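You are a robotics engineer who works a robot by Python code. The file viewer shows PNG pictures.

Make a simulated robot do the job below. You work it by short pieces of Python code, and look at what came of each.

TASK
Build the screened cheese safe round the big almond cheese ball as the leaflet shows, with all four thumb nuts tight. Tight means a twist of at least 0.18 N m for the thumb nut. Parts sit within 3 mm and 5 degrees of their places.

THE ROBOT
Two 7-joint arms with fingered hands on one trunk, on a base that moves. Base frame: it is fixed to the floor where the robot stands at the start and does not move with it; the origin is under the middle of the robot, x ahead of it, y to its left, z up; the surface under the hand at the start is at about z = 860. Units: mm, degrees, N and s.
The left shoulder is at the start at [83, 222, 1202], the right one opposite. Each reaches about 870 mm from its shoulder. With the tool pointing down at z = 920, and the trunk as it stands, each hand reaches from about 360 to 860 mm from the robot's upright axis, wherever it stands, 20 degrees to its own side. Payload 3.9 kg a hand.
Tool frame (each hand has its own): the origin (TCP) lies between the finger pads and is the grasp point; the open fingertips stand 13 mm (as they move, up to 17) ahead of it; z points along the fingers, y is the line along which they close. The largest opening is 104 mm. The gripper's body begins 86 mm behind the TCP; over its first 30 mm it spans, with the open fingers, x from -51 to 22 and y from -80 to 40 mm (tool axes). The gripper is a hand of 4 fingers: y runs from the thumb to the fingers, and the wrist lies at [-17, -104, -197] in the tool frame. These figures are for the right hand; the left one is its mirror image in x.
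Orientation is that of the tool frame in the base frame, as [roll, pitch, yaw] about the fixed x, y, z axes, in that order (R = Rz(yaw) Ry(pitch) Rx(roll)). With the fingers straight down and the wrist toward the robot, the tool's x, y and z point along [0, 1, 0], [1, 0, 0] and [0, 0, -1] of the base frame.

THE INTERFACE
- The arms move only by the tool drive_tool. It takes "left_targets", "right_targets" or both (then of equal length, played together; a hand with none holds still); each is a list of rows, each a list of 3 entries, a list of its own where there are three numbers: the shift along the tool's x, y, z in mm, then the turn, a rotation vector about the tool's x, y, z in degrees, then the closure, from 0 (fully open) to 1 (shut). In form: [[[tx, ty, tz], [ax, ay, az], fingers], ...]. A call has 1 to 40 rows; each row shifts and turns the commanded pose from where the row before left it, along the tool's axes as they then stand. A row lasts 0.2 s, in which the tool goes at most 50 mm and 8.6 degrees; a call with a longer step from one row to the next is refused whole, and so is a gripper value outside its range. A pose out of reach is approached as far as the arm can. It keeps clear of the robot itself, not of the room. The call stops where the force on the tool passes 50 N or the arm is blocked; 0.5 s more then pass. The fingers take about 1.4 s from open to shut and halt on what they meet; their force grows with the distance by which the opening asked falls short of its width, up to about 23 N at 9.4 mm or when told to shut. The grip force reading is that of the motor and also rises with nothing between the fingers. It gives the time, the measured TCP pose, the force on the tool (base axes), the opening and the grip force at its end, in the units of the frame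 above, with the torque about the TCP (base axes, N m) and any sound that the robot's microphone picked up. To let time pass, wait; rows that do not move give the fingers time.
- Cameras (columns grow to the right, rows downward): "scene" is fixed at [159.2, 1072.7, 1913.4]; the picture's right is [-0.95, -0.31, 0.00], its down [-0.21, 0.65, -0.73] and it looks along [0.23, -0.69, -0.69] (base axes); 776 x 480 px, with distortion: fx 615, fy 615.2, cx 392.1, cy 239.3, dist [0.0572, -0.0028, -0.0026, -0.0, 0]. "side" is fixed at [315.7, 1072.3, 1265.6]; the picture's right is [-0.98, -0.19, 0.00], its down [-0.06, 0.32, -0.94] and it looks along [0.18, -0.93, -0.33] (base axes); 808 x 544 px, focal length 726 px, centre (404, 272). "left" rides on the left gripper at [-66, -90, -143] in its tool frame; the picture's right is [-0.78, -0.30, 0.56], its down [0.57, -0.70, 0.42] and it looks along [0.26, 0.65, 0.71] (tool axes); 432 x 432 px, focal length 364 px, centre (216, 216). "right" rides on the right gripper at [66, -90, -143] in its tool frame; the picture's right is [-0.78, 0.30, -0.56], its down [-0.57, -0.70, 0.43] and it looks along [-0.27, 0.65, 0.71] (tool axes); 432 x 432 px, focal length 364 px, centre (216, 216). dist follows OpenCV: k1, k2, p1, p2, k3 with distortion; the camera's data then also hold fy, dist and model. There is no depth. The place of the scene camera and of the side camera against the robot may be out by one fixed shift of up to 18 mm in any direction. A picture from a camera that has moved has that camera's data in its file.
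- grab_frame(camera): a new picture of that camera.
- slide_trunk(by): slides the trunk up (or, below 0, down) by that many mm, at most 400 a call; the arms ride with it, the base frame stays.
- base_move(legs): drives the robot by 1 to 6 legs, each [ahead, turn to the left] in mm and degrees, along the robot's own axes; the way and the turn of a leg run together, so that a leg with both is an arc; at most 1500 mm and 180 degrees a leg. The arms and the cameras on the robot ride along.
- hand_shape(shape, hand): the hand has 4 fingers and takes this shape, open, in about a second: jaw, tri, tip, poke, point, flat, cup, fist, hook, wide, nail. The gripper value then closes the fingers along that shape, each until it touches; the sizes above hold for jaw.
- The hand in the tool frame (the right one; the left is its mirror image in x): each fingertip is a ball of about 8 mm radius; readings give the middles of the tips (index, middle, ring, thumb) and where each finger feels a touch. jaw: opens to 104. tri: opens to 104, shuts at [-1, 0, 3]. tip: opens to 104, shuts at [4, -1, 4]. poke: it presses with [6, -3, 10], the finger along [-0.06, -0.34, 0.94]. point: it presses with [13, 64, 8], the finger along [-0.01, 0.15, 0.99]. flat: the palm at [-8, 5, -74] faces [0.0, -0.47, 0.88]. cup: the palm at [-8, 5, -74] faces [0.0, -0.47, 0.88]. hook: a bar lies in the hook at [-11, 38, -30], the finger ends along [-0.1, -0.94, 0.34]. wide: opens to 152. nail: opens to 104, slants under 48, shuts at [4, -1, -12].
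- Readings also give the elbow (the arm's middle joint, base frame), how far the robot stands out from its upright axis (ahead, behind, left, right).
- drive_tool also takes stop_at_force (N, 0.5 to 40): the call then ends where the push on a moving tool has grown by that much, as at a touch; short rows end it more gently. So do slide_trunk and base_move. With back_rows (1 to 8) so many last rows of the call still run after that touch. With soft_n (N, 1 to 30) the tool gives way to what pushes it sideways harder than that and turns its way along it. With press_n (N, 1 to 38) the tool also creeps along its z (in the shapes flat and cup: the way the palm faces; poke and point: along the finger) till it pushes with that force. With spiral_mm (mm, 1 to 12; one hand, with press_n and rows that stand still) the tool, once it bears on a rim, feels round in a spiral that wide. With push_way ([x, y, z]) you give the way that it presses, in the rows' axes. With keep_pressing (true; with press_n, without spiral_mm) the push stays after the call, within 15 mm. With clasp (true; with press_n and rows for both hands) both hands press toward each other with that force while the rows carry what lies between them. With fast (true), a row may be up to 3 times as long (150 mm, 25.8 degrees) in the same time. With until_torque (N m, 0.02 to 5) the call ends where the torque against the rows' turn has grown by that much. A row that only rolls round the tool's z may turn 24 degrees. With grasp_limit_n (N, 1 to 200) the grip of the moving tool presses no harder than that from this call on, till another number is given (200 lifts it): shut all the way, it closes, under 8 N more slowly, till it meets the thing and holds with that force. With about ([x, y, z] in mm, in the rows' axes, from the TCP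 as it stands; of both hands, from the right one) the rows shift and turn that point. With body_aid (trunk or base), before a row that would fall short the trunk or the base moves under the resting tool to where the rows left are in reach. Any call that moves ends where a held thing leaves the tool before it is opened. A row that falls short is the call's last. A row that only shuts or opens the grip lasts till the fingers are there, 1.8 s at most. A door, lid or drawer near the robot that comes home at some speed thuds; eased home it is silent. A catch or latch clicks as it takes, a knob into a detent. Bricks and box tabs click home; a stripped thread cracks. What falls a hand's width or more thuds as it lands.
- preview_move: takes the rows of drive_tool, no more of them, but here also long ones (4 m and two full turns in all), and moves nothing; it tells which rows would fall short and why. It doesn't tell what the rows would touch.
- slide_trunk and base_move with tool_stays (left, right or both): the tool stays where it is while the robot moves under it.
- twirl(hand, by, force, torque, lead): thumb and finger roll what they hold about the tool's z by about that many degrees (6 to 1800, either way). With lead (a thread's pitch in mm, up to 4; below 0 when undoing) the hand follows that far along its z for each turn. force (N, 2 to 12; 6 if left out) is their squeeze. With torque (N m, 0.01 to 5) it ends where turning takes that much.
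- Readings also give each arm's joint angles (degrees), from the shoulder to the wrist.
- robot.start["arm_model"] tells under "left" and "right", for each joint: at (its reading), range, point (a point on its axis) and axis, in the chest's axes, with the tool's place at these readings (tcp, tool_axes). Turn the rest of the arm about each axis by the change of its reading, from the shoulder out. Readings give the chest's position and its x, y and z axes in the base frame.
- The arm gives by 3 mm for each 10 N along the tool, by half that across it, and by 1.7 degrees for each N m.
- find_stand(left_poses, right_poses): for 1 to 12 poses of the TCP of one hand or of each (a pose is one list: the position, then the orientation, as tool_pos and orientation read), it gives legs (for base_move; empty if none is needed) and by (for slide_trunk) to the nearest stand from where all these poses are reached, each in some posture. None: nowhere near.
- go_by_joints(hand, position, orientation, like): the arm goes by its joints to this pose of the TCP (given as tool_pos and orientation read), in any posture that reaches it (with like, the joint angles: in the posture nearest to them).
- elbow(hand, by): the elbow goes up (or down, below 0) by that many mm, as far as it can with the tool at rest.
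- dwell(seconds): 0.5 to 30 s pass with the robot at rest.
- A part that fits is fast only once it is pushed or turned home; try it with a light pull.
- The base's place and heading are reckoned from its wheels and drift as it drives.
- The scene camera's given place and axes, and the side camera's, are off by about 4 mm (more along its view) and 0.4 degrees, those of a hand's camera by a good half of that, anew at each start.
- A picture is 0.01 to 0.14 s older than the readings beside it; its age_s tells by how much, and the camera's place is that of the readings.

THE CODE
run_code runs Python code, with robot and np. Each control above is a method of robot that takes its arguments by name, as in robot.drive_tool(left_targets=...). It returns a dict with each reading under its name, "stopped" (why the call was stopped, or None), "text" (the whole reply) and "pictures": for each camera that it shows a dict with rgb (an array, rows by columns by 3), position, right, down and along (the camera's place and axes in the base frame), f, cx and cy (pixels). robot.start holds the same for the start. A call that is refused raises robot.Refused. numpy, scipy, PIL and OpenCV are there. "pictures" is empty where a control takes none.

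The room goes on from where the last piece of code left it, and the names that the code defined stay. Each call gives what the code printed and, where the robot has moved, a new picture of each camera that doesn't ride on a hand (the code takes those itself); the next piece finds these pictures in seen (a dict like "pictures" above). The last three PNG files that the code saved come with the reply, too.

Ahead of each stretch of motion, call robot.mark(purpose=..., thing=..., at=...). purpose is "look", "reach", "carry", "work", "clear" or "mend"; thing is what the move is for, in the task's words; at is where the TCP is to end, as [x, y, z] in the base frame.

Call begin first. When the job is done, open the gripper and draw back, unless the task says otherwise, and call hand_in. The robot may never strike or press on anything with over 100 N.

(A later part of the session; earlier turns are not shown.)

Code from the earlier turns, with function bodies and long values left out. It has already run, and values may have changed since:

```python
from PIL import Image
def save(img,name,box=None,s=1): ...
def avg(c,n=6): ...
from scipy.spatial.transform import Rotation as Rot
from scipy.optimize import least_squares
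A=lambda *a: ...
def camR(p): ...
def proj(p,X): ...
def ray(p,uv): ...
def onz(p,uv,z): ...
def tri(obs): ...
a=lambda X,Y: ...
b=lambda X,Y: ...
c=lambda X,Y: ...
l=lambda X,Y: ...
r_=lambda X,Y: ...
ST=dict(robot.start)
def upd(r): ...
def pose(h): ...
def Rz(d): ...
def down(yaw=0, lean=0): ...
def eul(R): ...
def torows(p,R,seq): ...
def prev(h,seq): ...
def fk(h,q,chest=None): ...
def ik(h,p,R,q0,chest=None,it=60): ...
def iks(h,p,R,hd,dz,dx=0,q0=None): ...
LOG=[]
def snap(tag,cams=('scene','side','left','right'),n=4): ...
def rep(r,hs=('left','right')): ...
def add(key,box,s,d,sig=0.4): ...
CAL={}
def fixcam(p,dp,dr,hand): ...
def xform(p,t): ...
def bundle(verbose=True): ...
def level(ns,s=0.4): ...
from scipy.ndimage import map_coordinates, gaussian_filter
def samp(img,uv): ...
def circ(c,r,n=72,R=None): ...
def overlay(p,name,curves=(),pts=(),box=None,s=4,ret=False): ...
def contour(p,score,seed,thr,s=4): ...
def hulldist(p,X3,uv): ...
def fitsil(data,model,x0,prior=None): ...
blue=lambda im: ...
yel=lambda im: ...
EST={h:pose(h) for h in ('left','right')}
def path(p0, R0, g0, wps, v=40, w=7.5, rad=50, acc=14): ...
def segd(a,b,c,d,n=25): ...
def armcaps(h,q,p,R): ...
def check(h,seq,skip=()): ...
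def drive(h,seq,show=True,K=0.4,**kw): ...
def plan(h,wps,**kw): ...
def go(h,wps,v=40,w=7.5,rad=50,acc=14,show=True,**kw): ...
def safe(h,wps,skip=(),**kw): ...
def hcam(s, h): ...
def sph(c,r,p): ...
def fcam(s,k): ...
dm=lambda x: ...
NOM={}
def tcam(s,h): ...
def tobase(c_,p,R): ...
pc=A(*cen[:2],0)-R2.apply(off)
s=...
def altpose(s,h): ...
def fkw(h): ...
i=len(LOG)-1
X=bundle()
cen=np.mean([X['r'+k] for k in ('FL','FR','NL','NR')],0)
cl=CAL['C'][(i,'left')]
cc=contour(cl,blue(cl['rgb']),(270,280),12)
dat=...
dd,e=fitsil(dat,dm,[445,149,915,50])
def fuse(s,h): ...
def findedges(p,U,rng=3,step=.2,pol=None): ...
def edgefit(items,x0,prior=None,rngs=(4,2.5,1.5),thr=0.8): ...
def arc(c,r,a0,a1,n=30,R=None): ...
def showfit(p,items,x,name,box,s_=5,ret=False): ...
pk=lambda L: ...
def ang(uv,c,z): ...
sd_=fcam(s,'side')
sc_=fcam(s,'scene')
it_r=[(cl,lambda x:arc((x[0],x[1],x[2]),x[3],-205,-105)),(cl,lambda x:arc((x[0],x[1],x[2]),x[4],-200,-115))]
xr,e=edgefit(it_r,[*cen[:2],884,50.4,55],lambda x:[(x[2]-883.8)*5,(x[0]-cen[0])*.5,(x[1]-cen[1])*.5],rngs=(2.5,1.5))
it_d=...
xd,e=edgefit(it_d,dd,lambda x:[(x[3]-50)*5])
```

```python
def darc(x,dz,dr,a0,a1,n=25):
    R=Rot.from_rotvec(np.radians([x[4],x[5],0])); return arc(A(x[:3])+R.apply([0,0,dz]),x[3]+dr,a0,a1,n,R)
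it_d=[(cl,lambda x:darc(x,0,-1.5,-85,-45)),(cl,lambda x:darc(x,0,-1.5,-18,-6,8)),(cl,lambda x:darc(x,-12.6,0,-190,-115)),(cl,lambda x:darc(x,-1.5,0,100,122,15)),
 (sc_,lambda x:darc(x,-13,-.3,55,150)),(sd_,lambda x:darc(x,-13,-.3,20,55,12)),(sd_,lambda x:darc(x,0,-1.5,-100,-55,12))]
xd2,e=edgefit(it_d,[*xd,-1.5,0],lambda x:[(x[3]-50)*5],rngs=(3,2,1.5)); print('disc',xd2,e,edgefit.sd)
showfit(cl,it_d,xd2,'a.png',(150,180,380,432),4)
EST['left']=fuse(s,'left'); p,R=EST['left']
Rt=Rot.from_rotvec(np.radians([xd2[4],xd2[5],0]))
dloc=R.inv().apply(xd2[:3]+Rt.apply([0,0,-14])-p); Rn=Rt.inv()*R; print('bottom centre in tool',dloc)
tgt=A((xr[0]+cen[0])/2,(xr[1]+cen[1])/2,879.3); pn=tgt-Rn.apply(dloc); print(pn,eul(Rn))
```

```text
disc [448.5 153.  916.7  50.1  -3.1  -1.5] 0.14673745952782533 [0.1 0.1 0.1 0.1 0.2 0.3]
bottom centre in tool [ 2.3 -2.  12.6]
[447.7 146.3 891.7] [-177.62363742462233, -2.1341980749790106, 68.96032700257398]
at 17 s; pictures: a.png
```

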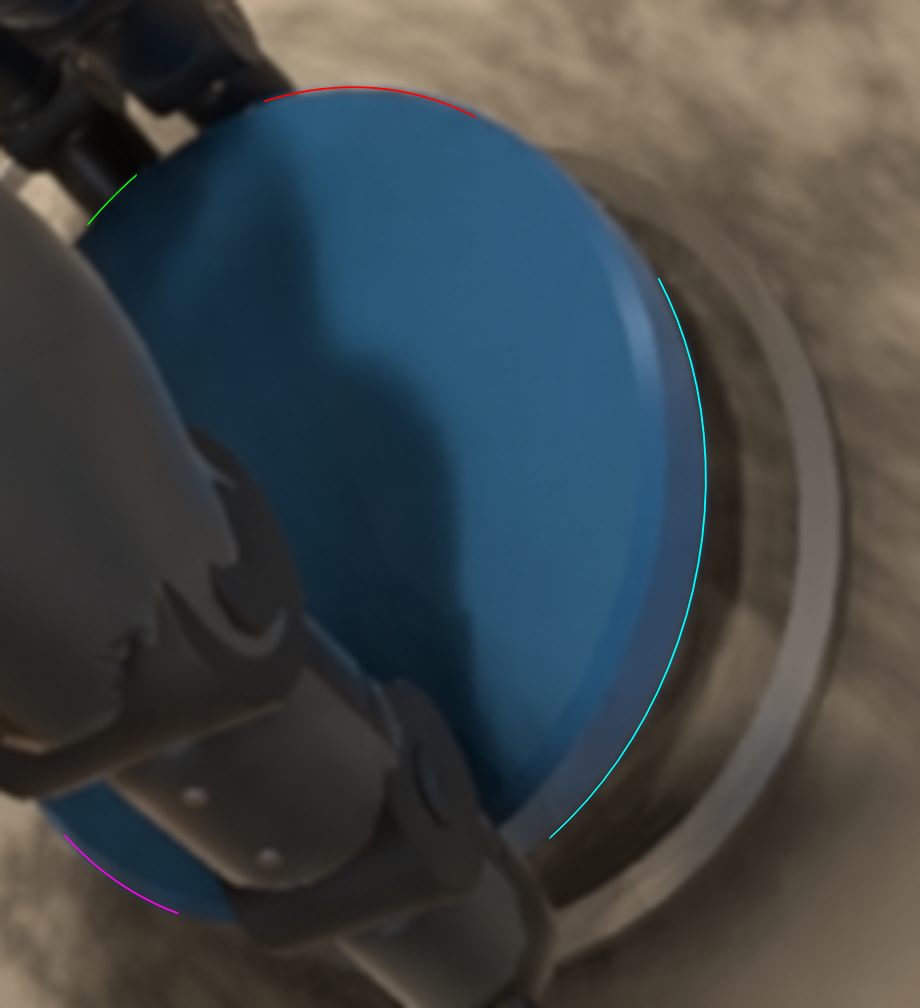

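```python
Rt=Rot.from_rotvec(np.radians([-2.7,-0.9,0])); Rn=Rt.inv()*R; pn=tgt-Rn.apply(dloc)
robot.mark(purpose='carry',thing='blue cooling disc',at=pn.tolist())
seq=[(pn+A(0,0,z),Rn,1) for z in (16,10,7,5,3.5,2,.5,-1,-2.5)]
r=drive('left',seq,stop_at_force=4); print(r['left_fingertips'])
s=snap('disc set'); print(fuse(s,'left')[0],pn)
save(s['left']['rgb'],'a.png',(150,150,410,432),4); save(s['scene']['rgb'],'b.png',(360,235,440,305),12)
```

```text
t 18.4 stopped: stopped in row 5 (left hand): the force on the tool changed by as much as was asked; the commanded pose now lies on the row's line, as far along as the tool got
  left [448.4, 143.5, 902.2] [-178.0, -2.1, 68.8] F [3.3, -1.7, 8.3] T [0.15, 0.37, 0.01] w 84.6 g 13.2 el [52.7, 351.9, 1088.3] q [16.3, 23.3, -54.6, 105.3, 12.4, -61.8, 21.4]
    left_touch : [[-9.9, 40.2, 4.6], [9.7, 40.5, 4.7], None, [-0.5, -54.5, 9.2]]
    left joints allow a turn about the tool's z of : [210.0, -70.0]
    stopped in row 5 (left hand) : the force on the tool changed by as much as was asked; the commanded pose now lies on the row's line, as far along as the tool got
  meas-target [ 0.82 -2.9  12.92] [ 0.26  0.23 -0.16] rows 9
[[-11.1, 44.4, 4.3], [10.7, 47.1, 3.9], [32.7, 40.0, -0.3], [0.0, -55.5, 2.3]]
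[448.1 142.8 902. ] [447.6 146.4 891.8]
at 18 s; pictures: scene, side, a.png, b.png
```

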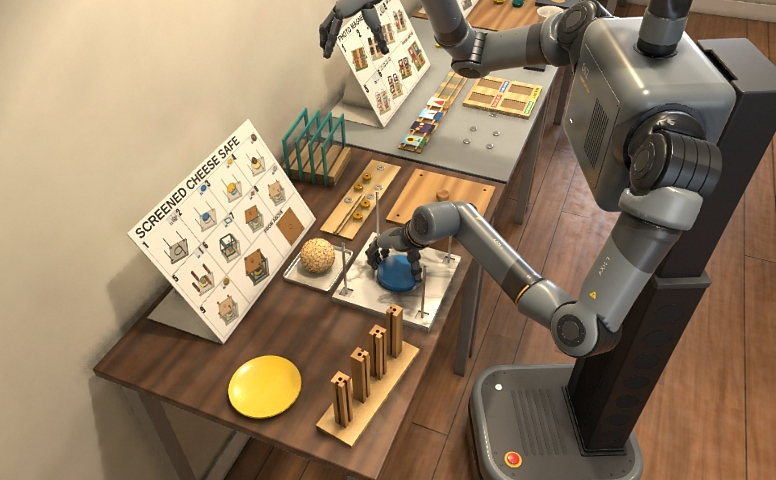

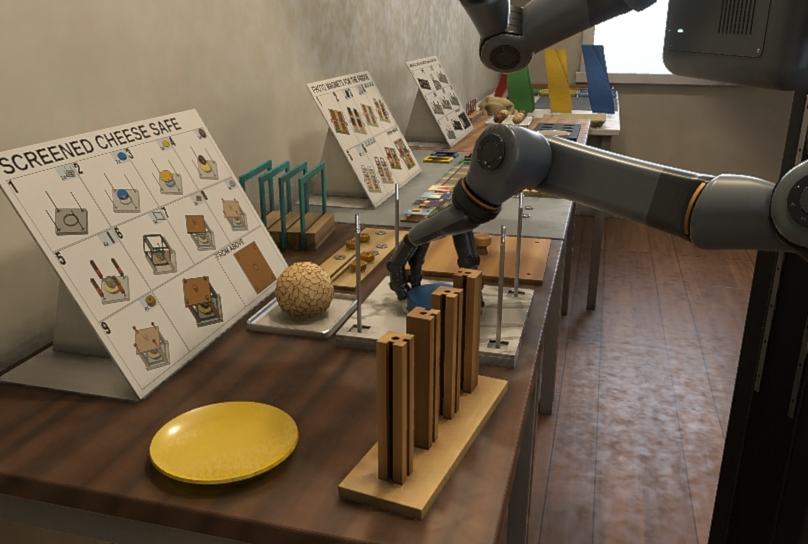

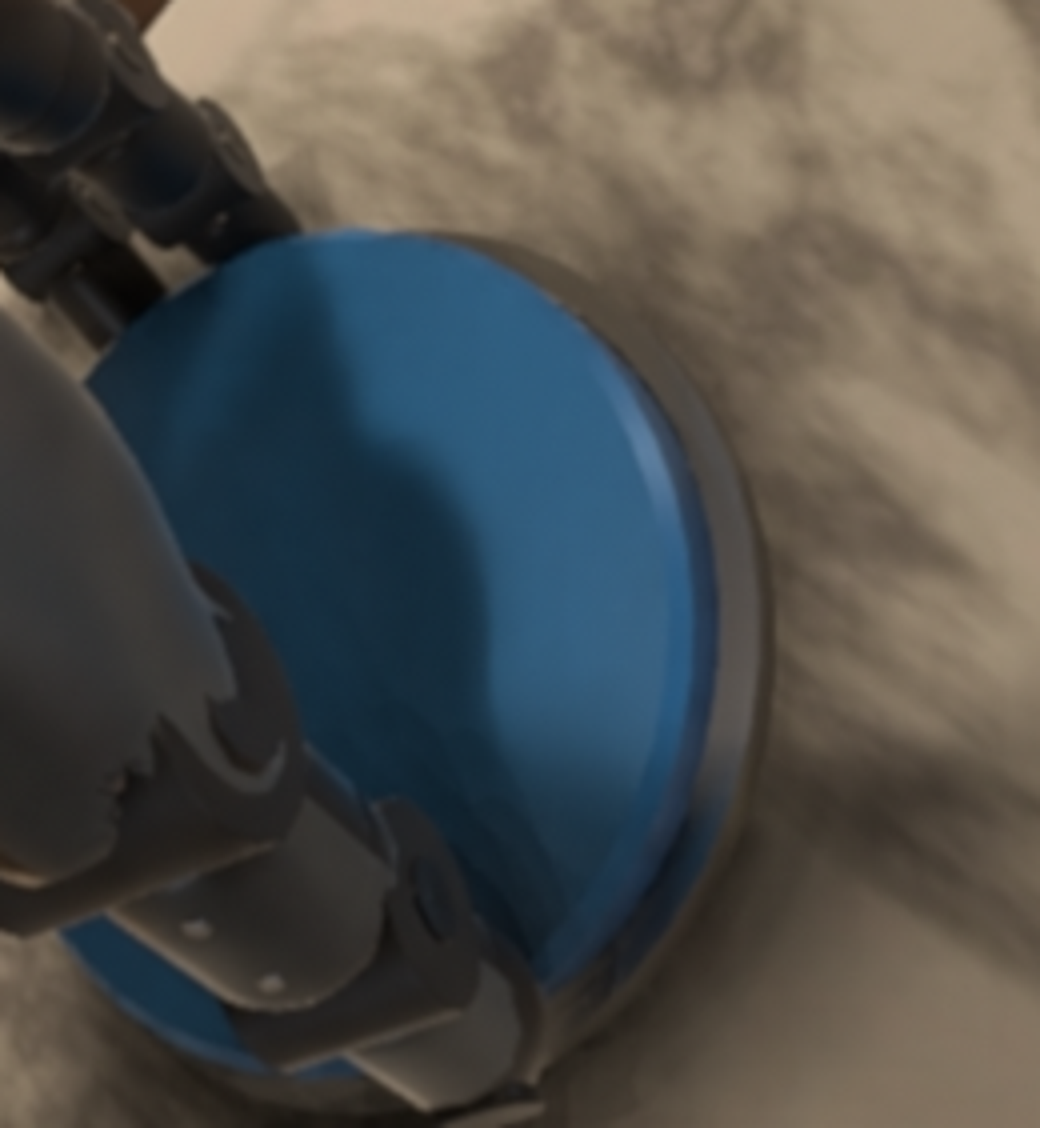

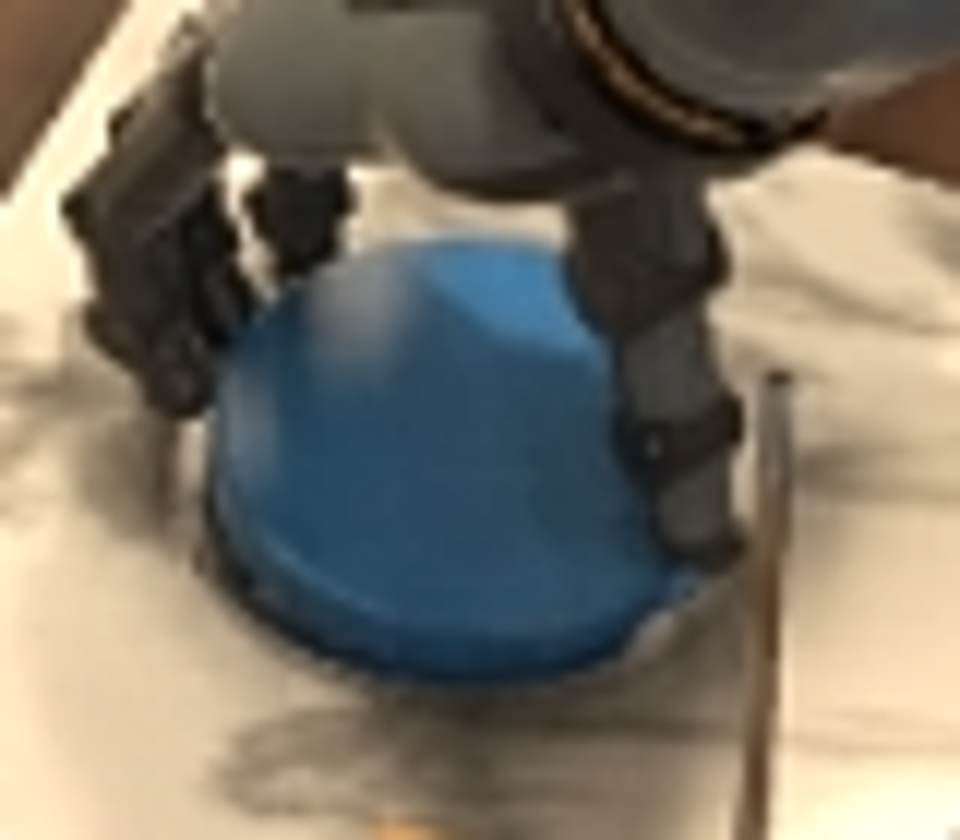

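```python
EST['left']=fuse(s,'left'); p,R=EST['left']
cl=tobase(tcam(s,'left'),p,R); sc_=fcam(s,'scene'); sd_=fcam(s,'side')
# ring outer edge in this picture
it_r=[(cl,lambda x:arc((x[0],x[1],883.8),55.2,-175,-85))]
xr2,e=edgefit(it_r,xr[:2],rngs=(3,2)); print('ring',xr2,e)
it_d=[(cl,lambda x:darc(x,0,-1.5,-85,-45)),(cl,lambda x:darc(x,0,-1.5,-18,-4,8)),(cl,lambda x:darc(x,-2,0,-190,-125)),(cl,lambda x:darc(x,-1.5,0,100,125,15)),
 (sc_,lambda x:darc(x,-2,0,55,125)),(sc_,lambda x:darc(x,0,-1.5,-115,-70,15)),(sd_,lambda x:darc(x,0,-1.5,-90,-45,12))]
best=None
for z0,ty in ((897,-4),(899,-6),(895,-3),(897,-7)):
    xx,e=edgefit(it_d,[445,149,z0,50,0,ty],lambda x:[(x[3]-50)*5],rngs=(4,3,2,1.5)); print(xx,e)
    if best is None or e<best[1]: best=(xx,e)
xx=best[0]
cv=[darc(xx,-2,0,0,360,90),darc(xx,-14,-1,0,360,90),circ((*xr2,883.8),50.8),circ((*xr2,883.8),55.2)]
overlay(cl,'a.png',cv,box=(150,190,370,432),s=5); overlay(sc_,'b.png',cv,box=(360,235,440,305),s=12); overlay(sd_,'c.png',cv,box=(385,255,495,330),s=12)
```

```text
ring [447.8 149.3] 0.15169533228567583
[444.9 148.9 897.7  51.2   0.1  -5.4] 0.14595717302391603
[443.2 149.6 901.1  50.3  -5.3  -3.2] 0.3224073921104415
[450.4 151.2 889.2  54.   -1.   -5.5] 0.25036413006339164
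[444.8 148.8 897.7  51.1  -0.2  -5.4] 0.16075552540930335
at 18 s; pictures: a.png, b.png, c.png
```

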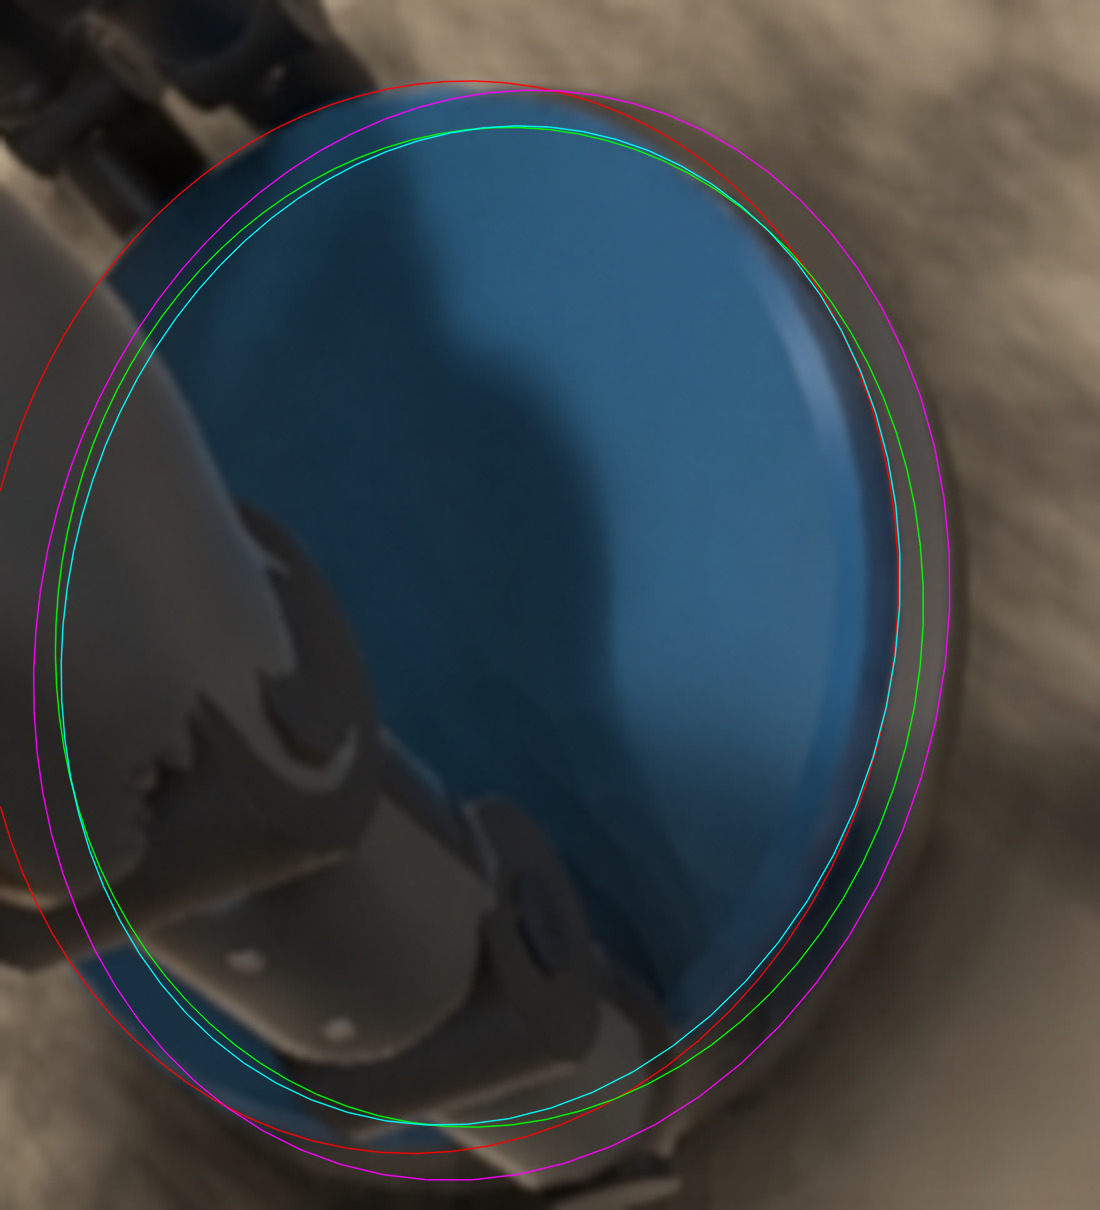

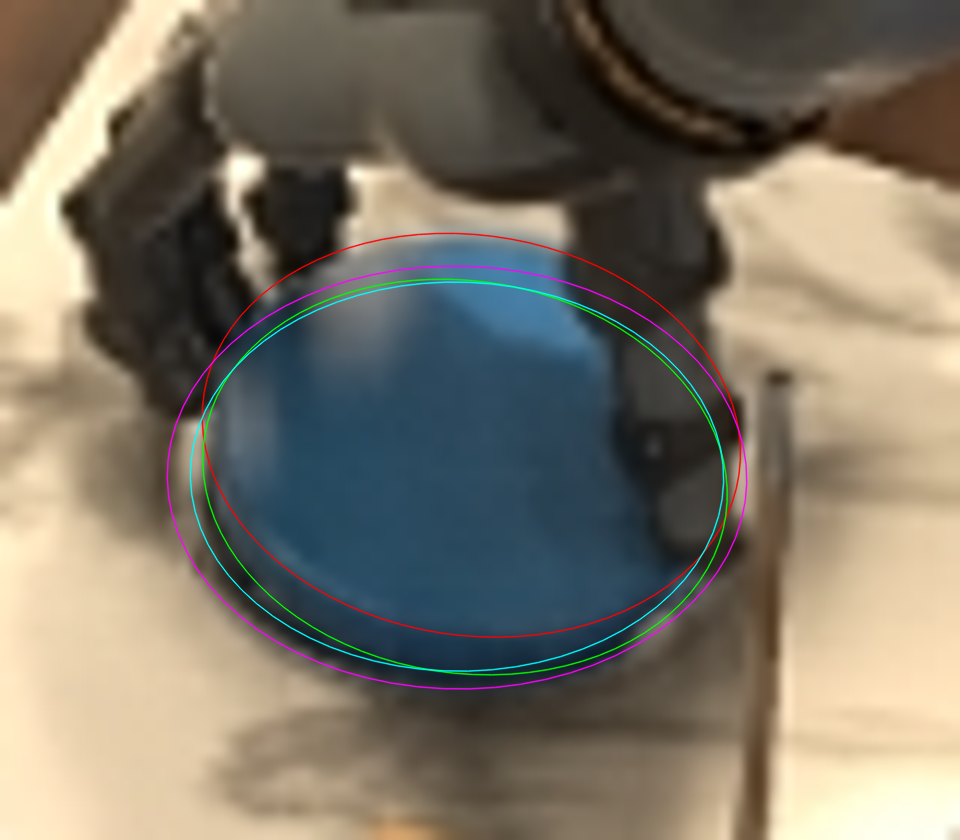

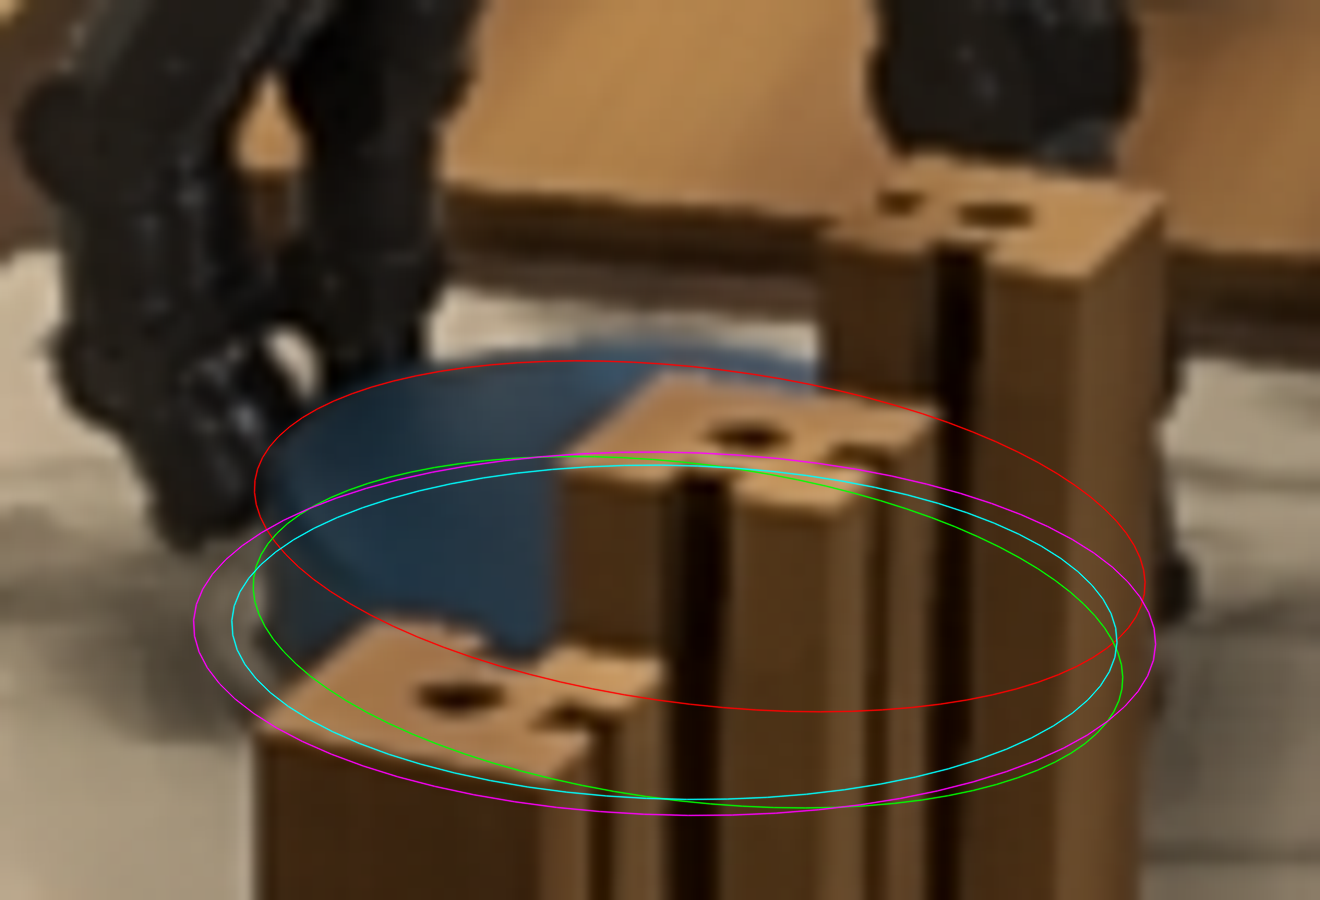

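```python
robot.mark(purpose='clear',thing='blue cooling disc',at=(p+A(0,0,25)).tolist())
r=drive('left',[(p,R,0.42),(p,R,0.34),(p+A(0,0,1),R,0.26),(p+A(0,0,8),R,0.2),(p+A(0,0,22),R,0.15)])
s=snap('disc released'); EST['left']=fuse(s,'left'); p,R=EST['left']
cl=tobase(tcam(s,'left'),p,R); sc_=fcam(s,'scene'); sd_=fcam(s,'side')
cv=[circ((*cen[:2],891.5),50),circ((*cen[:2],893.3),48.2),circ((*cen[:2],883.8),55.2)]
overlay(cl,'a.png',cv,box=(150,190,390,432),s=4.5); overlay(sc_,'b.png',cv,box=(360,235,440,305),s=12); overlay(sd_,'c.png',cv,box=(385,255,495,330),s=10)
```

```text
t 21.0 stopped: None
  left [446.6, 143.3, 918.4] [-178.3, -2.0, 69.0] F [-0.5, 0.6, -0.3] T [0.02, 0.03, -0.03] w 122.0 g 0.1 el [52.7, 353.2, 1092.0] q [16.4, 23.9, -53.9, 108.3, 13.0, -64.4, 21.5]
    left joints allow a turn about the tool's z of : [210.0, -70.0]
  meas-target [-1.54  0.47 -5.61] [-0.13 -0.18  0.15] rows 5
at 22 s; pictures: scene, side, a.png, b.png, c.png
```

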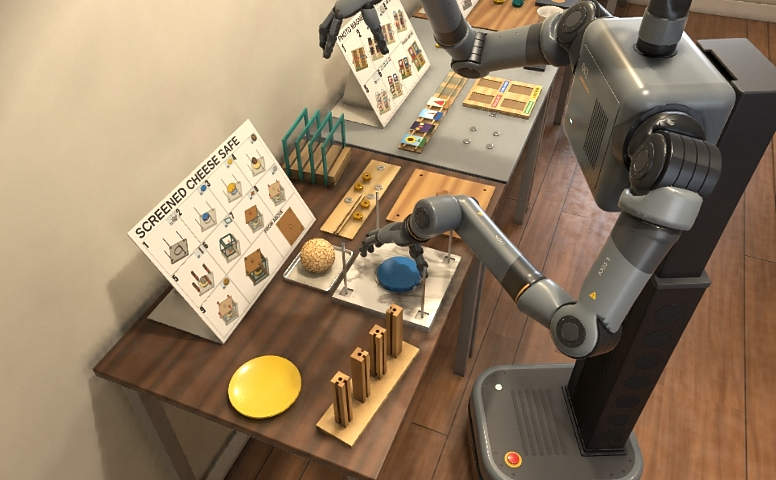

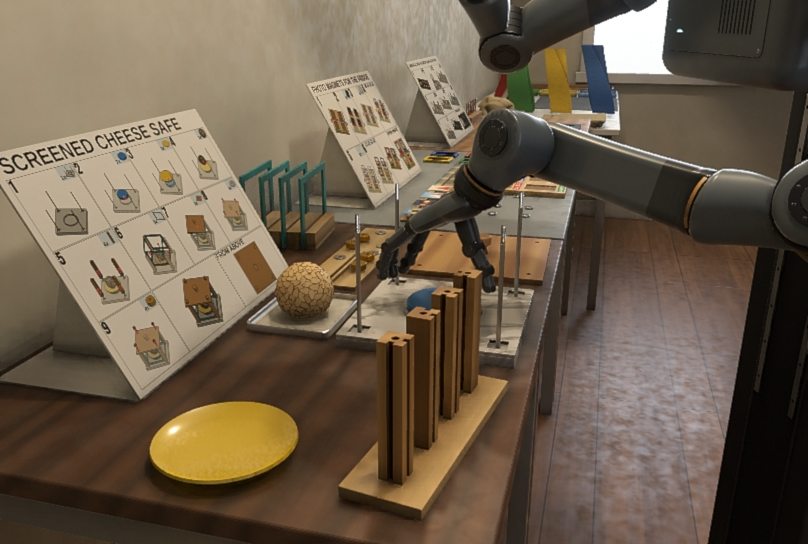

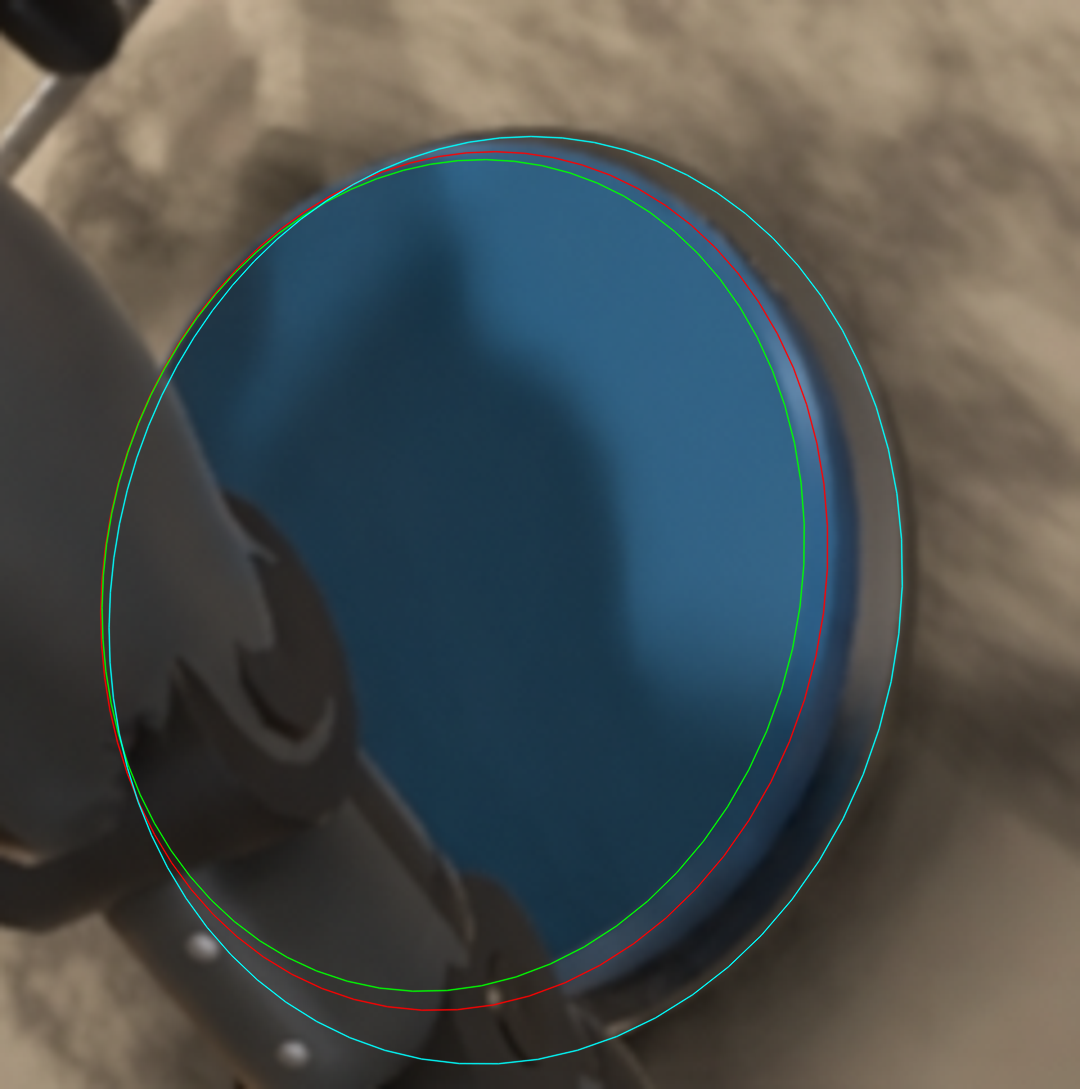

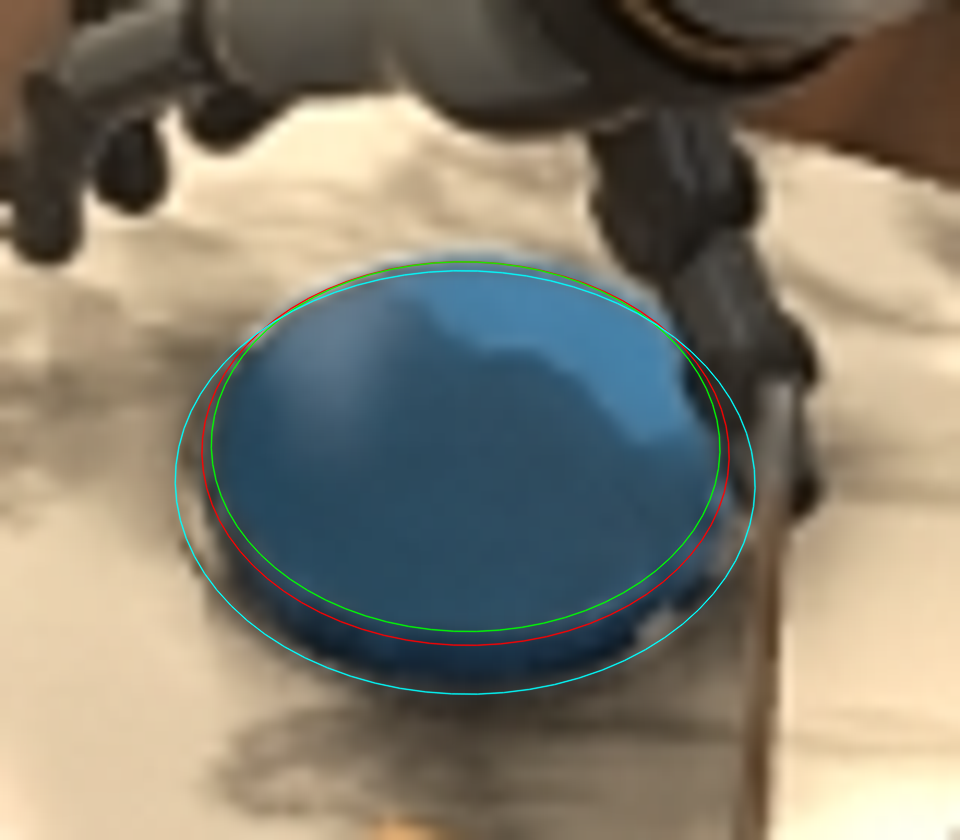

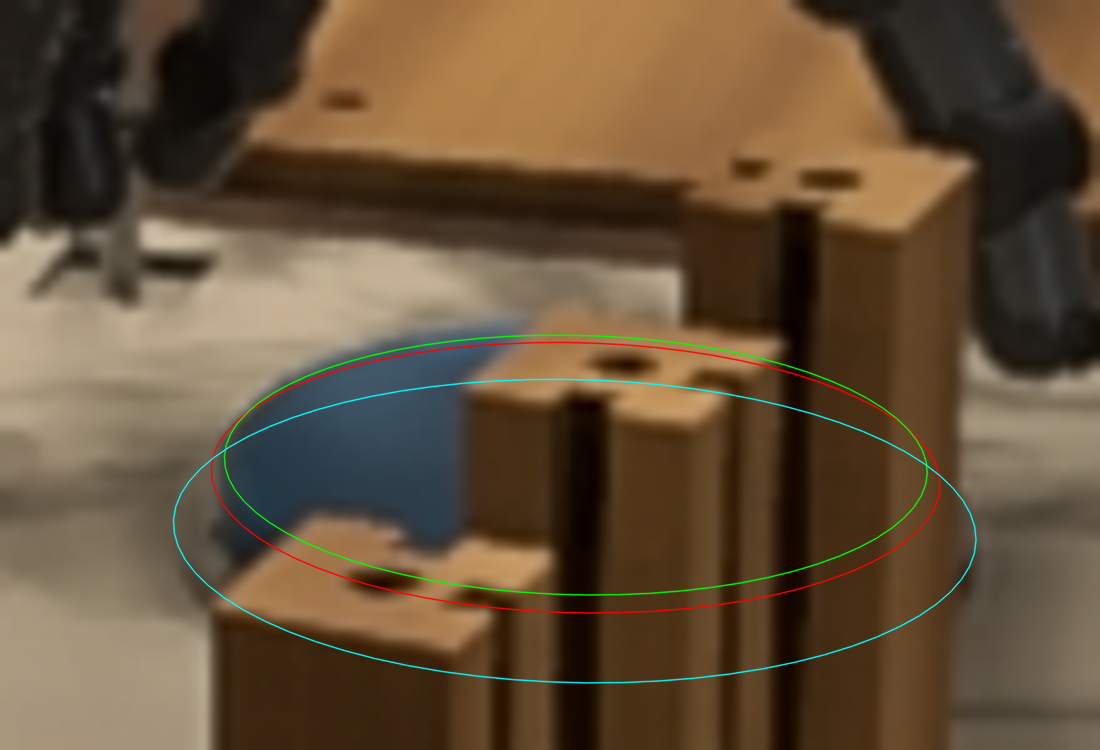

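```python
C=CAL['C']
s3=LOG[3]; c3=tobase(tcam(s3,'left'),*fuse(s3,'left'))
def darc2(x,dz,dr,a0,a1,n=25): return darc(x,dz,dr,a0,a1,n)
ref=[(C['side'],lambda x:darc(x,0,-1.5,-140,-50)),(C['side'],lambda x:darc(x,-1.8,0,50,140)),(C['scene'],lambda x:darc(x,-.3,-1,-150,-60)),(C['scene'],lambda x:darc(x,-1.8,0,70,150)),(c3,lambda x:darc(x,-.6,-.5,-70,10)),(c3,lambda x:darc(x,-1.8,0,-200,-110))]
xx,e=edgefit(ref,[593.8,352,875,50,0,0],rngs=(3,2,1.5)); print('table disc',xx,e,edgefit.sd)
im1=showfit(C['side'],ref,xx,None,(240,340,345,410),8,True); im2=showfit(C['scene'],ref,xx,None,(270,300,340,356),10,True)
Image.fromarray(np.hstack([im1,im2])).save('a.png')
def enh(im,lo=20,hi=140): return np.clip((im.astype(float)-lo)/(hi-lo),0,1)**.8*255
save(enh(s['left']['rgb']),'b.png',(170,200,380,432),6)
save(enh(avg('scene',12)['rgb'],10,220),'c.png',(365,245,435,300),16)
```

```text
table disc [594.2 352.8 876.5  50.2  -0.2  -0.1] 0.14621512549206384 [0.1 0.1 0.1 0.1 0.2 0.3]
at 25 s; pictures: a.png, b.png, c.png
```

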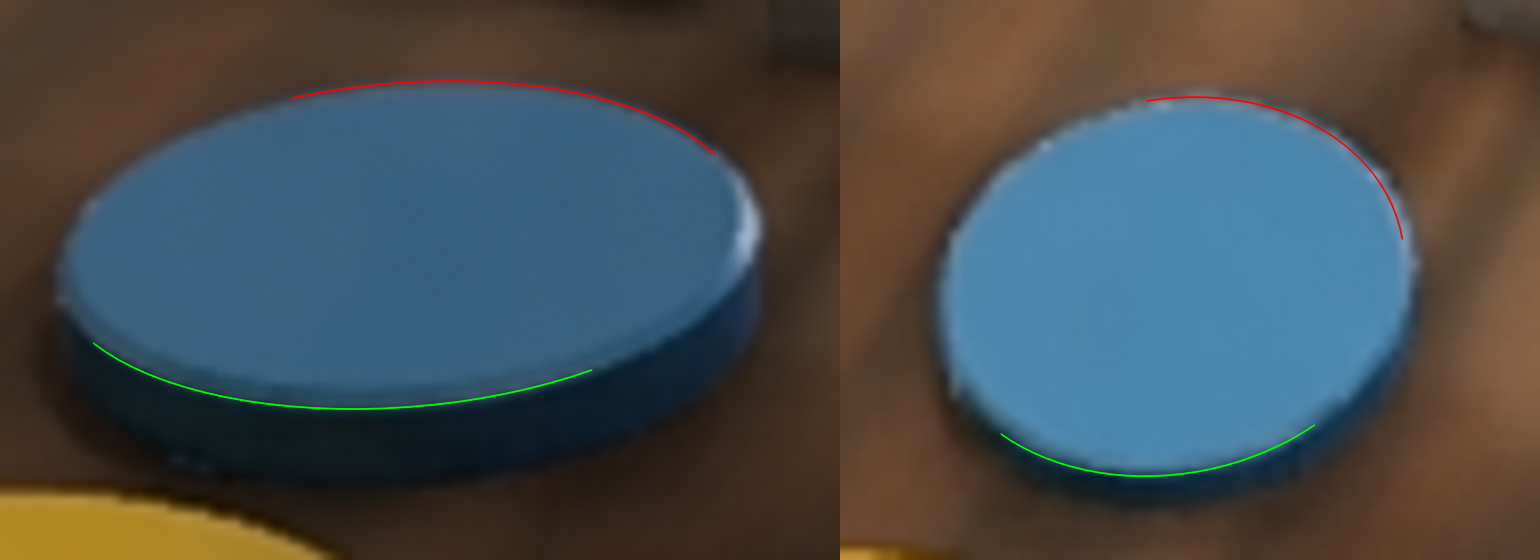

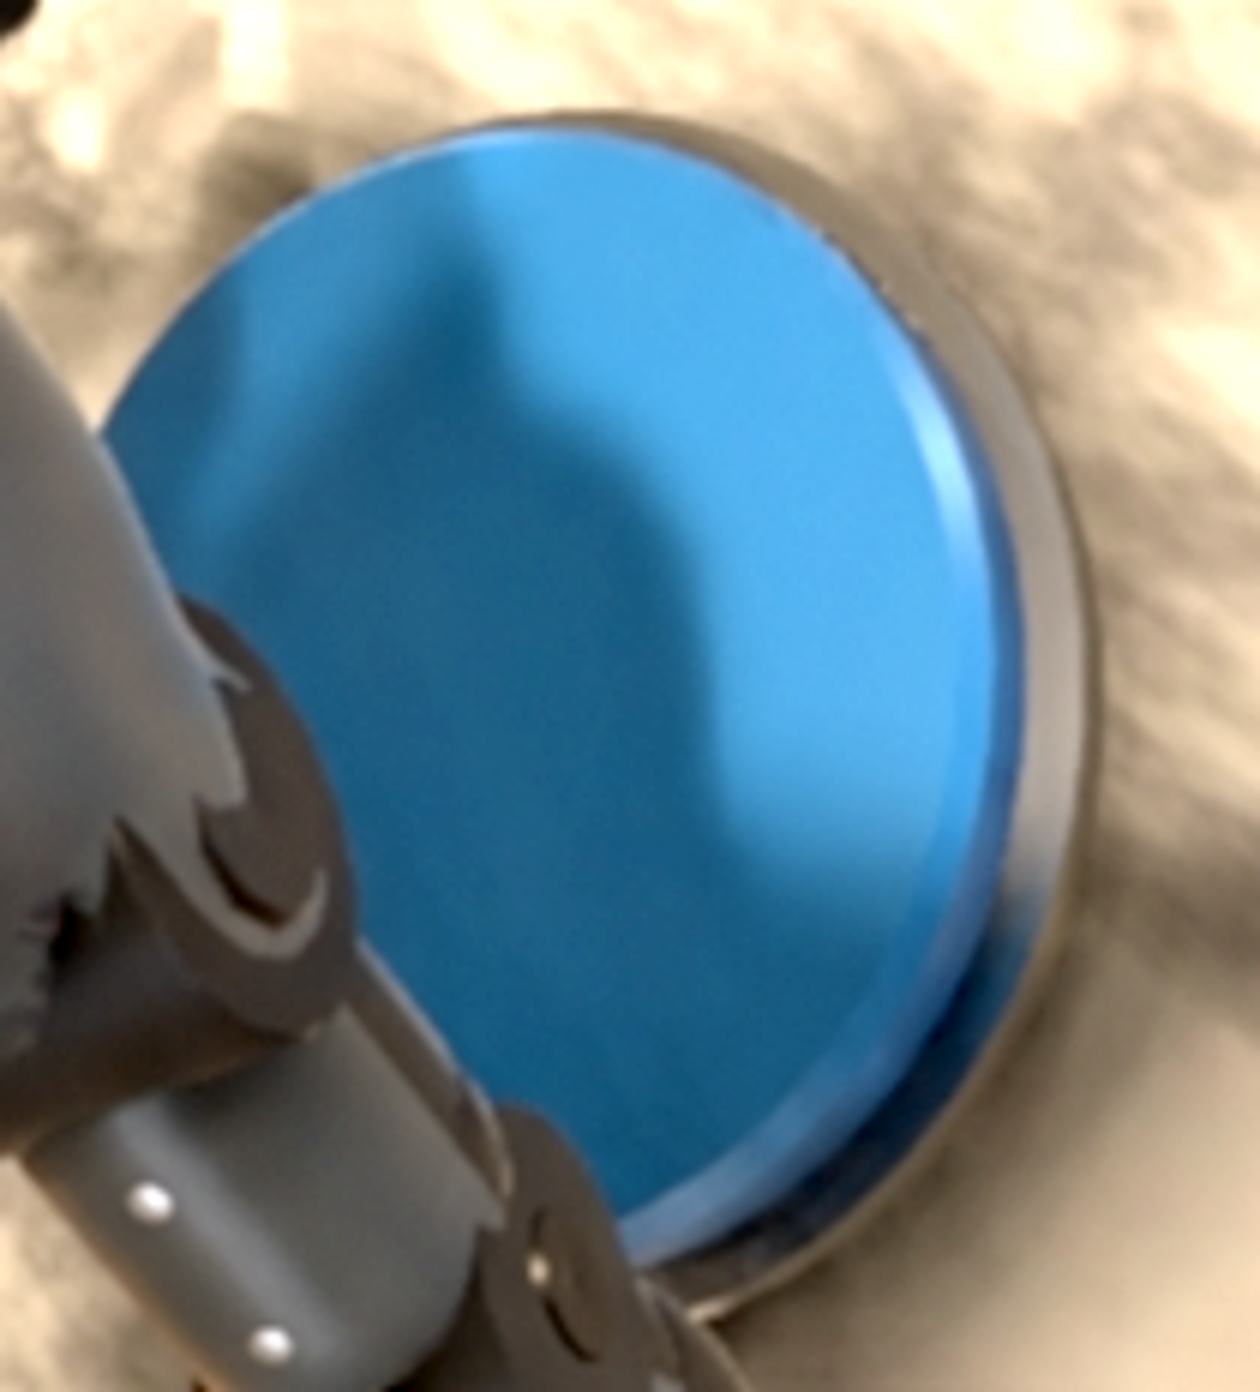

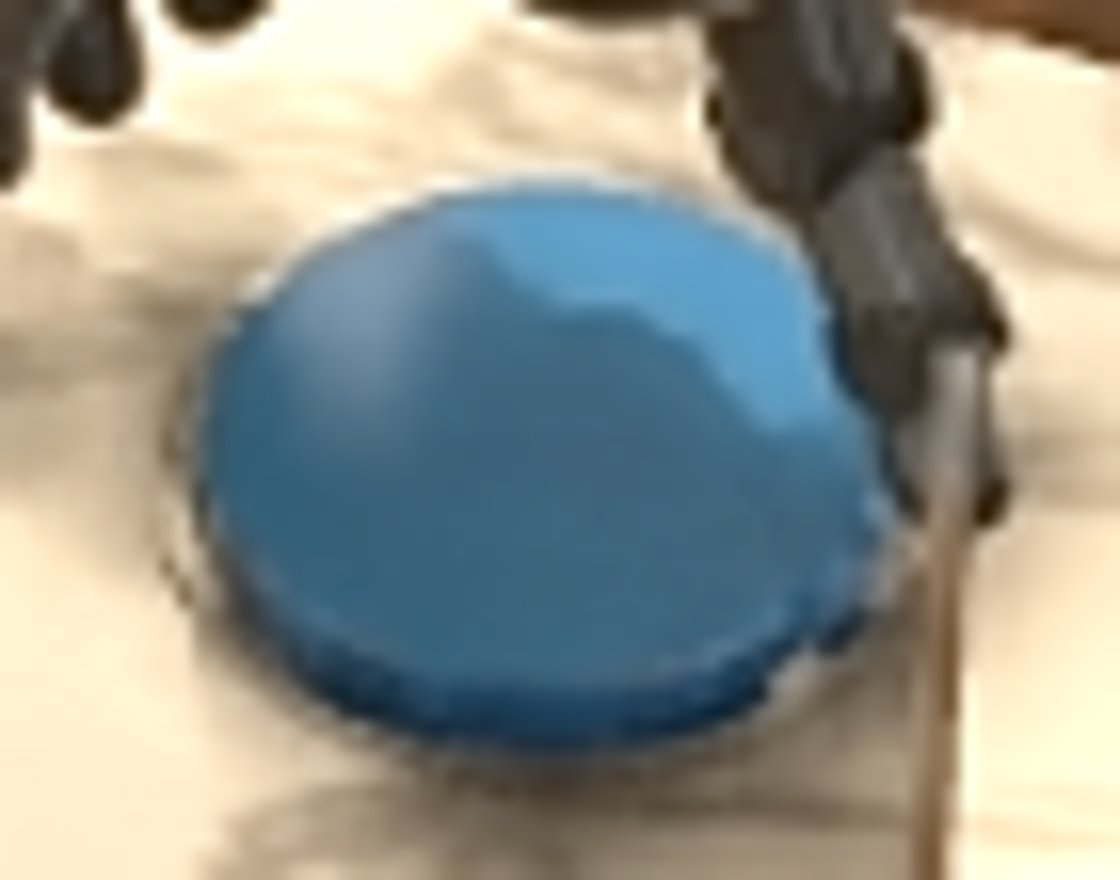

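```python
it_r=[(cl,lambda x:arc((x[0],x[1],883.8),55.2,-165,-100)),(cl,lambda x:arc((x[0],x[1],883.8),55.2,-95,-65,15))]
xr2,e=edgefit(it_r,xr[:2],rngs=(2.5,1.5)); print('ring',xr2,e)
cl2=dict(cl); cl2['position']=cl['position']+A(*(cen[:2]-xr2),0)
sc_=fcam(s,'scene'); sc_['rgb']=avg('scene',8)['rgb']
its=[(sd_,lambda x:darc(x,0,-1.5,-80,-20)),(sc_,lambda x:darc(x,-.3,-1,-115,-30)),(sc_,lambda x:darc(x,-1.8,0,70,130)),(cl2,lambda x:darc(x,-.6,-.5,-70,10)),(cl2,lambda x:darc(x,-1.8,0,-160,-115))]
xx,e=edgefit(its,[*cen[:2],895,50.2,0,0],lambda x:[(x[3]-50.2)*5],rngs=(2.5,2,1.5)); print('disc',xx,e,edgefit.sd)
im1=showfit(sd_,its,xx,None,(385,260,490,330),8,True); im2=showfit(sc_,its,xx,None,(365,245,435,301),10,True)
Image.fromarray(np.hstack([im1,im2])).save('a.png'); showfit(cl2,its,xx,'b.png',(170,200,380,432),5)
```

```text
ring [446.7 149. ] 0.08035943004323201
disc [443.9 149.9 895.5  50.2  -0.8   1.3] 0.1488376011980001 [0.2 0.1 0.3 0.1 0.3 0.3]
at 27 s; pictures: a.png, b.png
```

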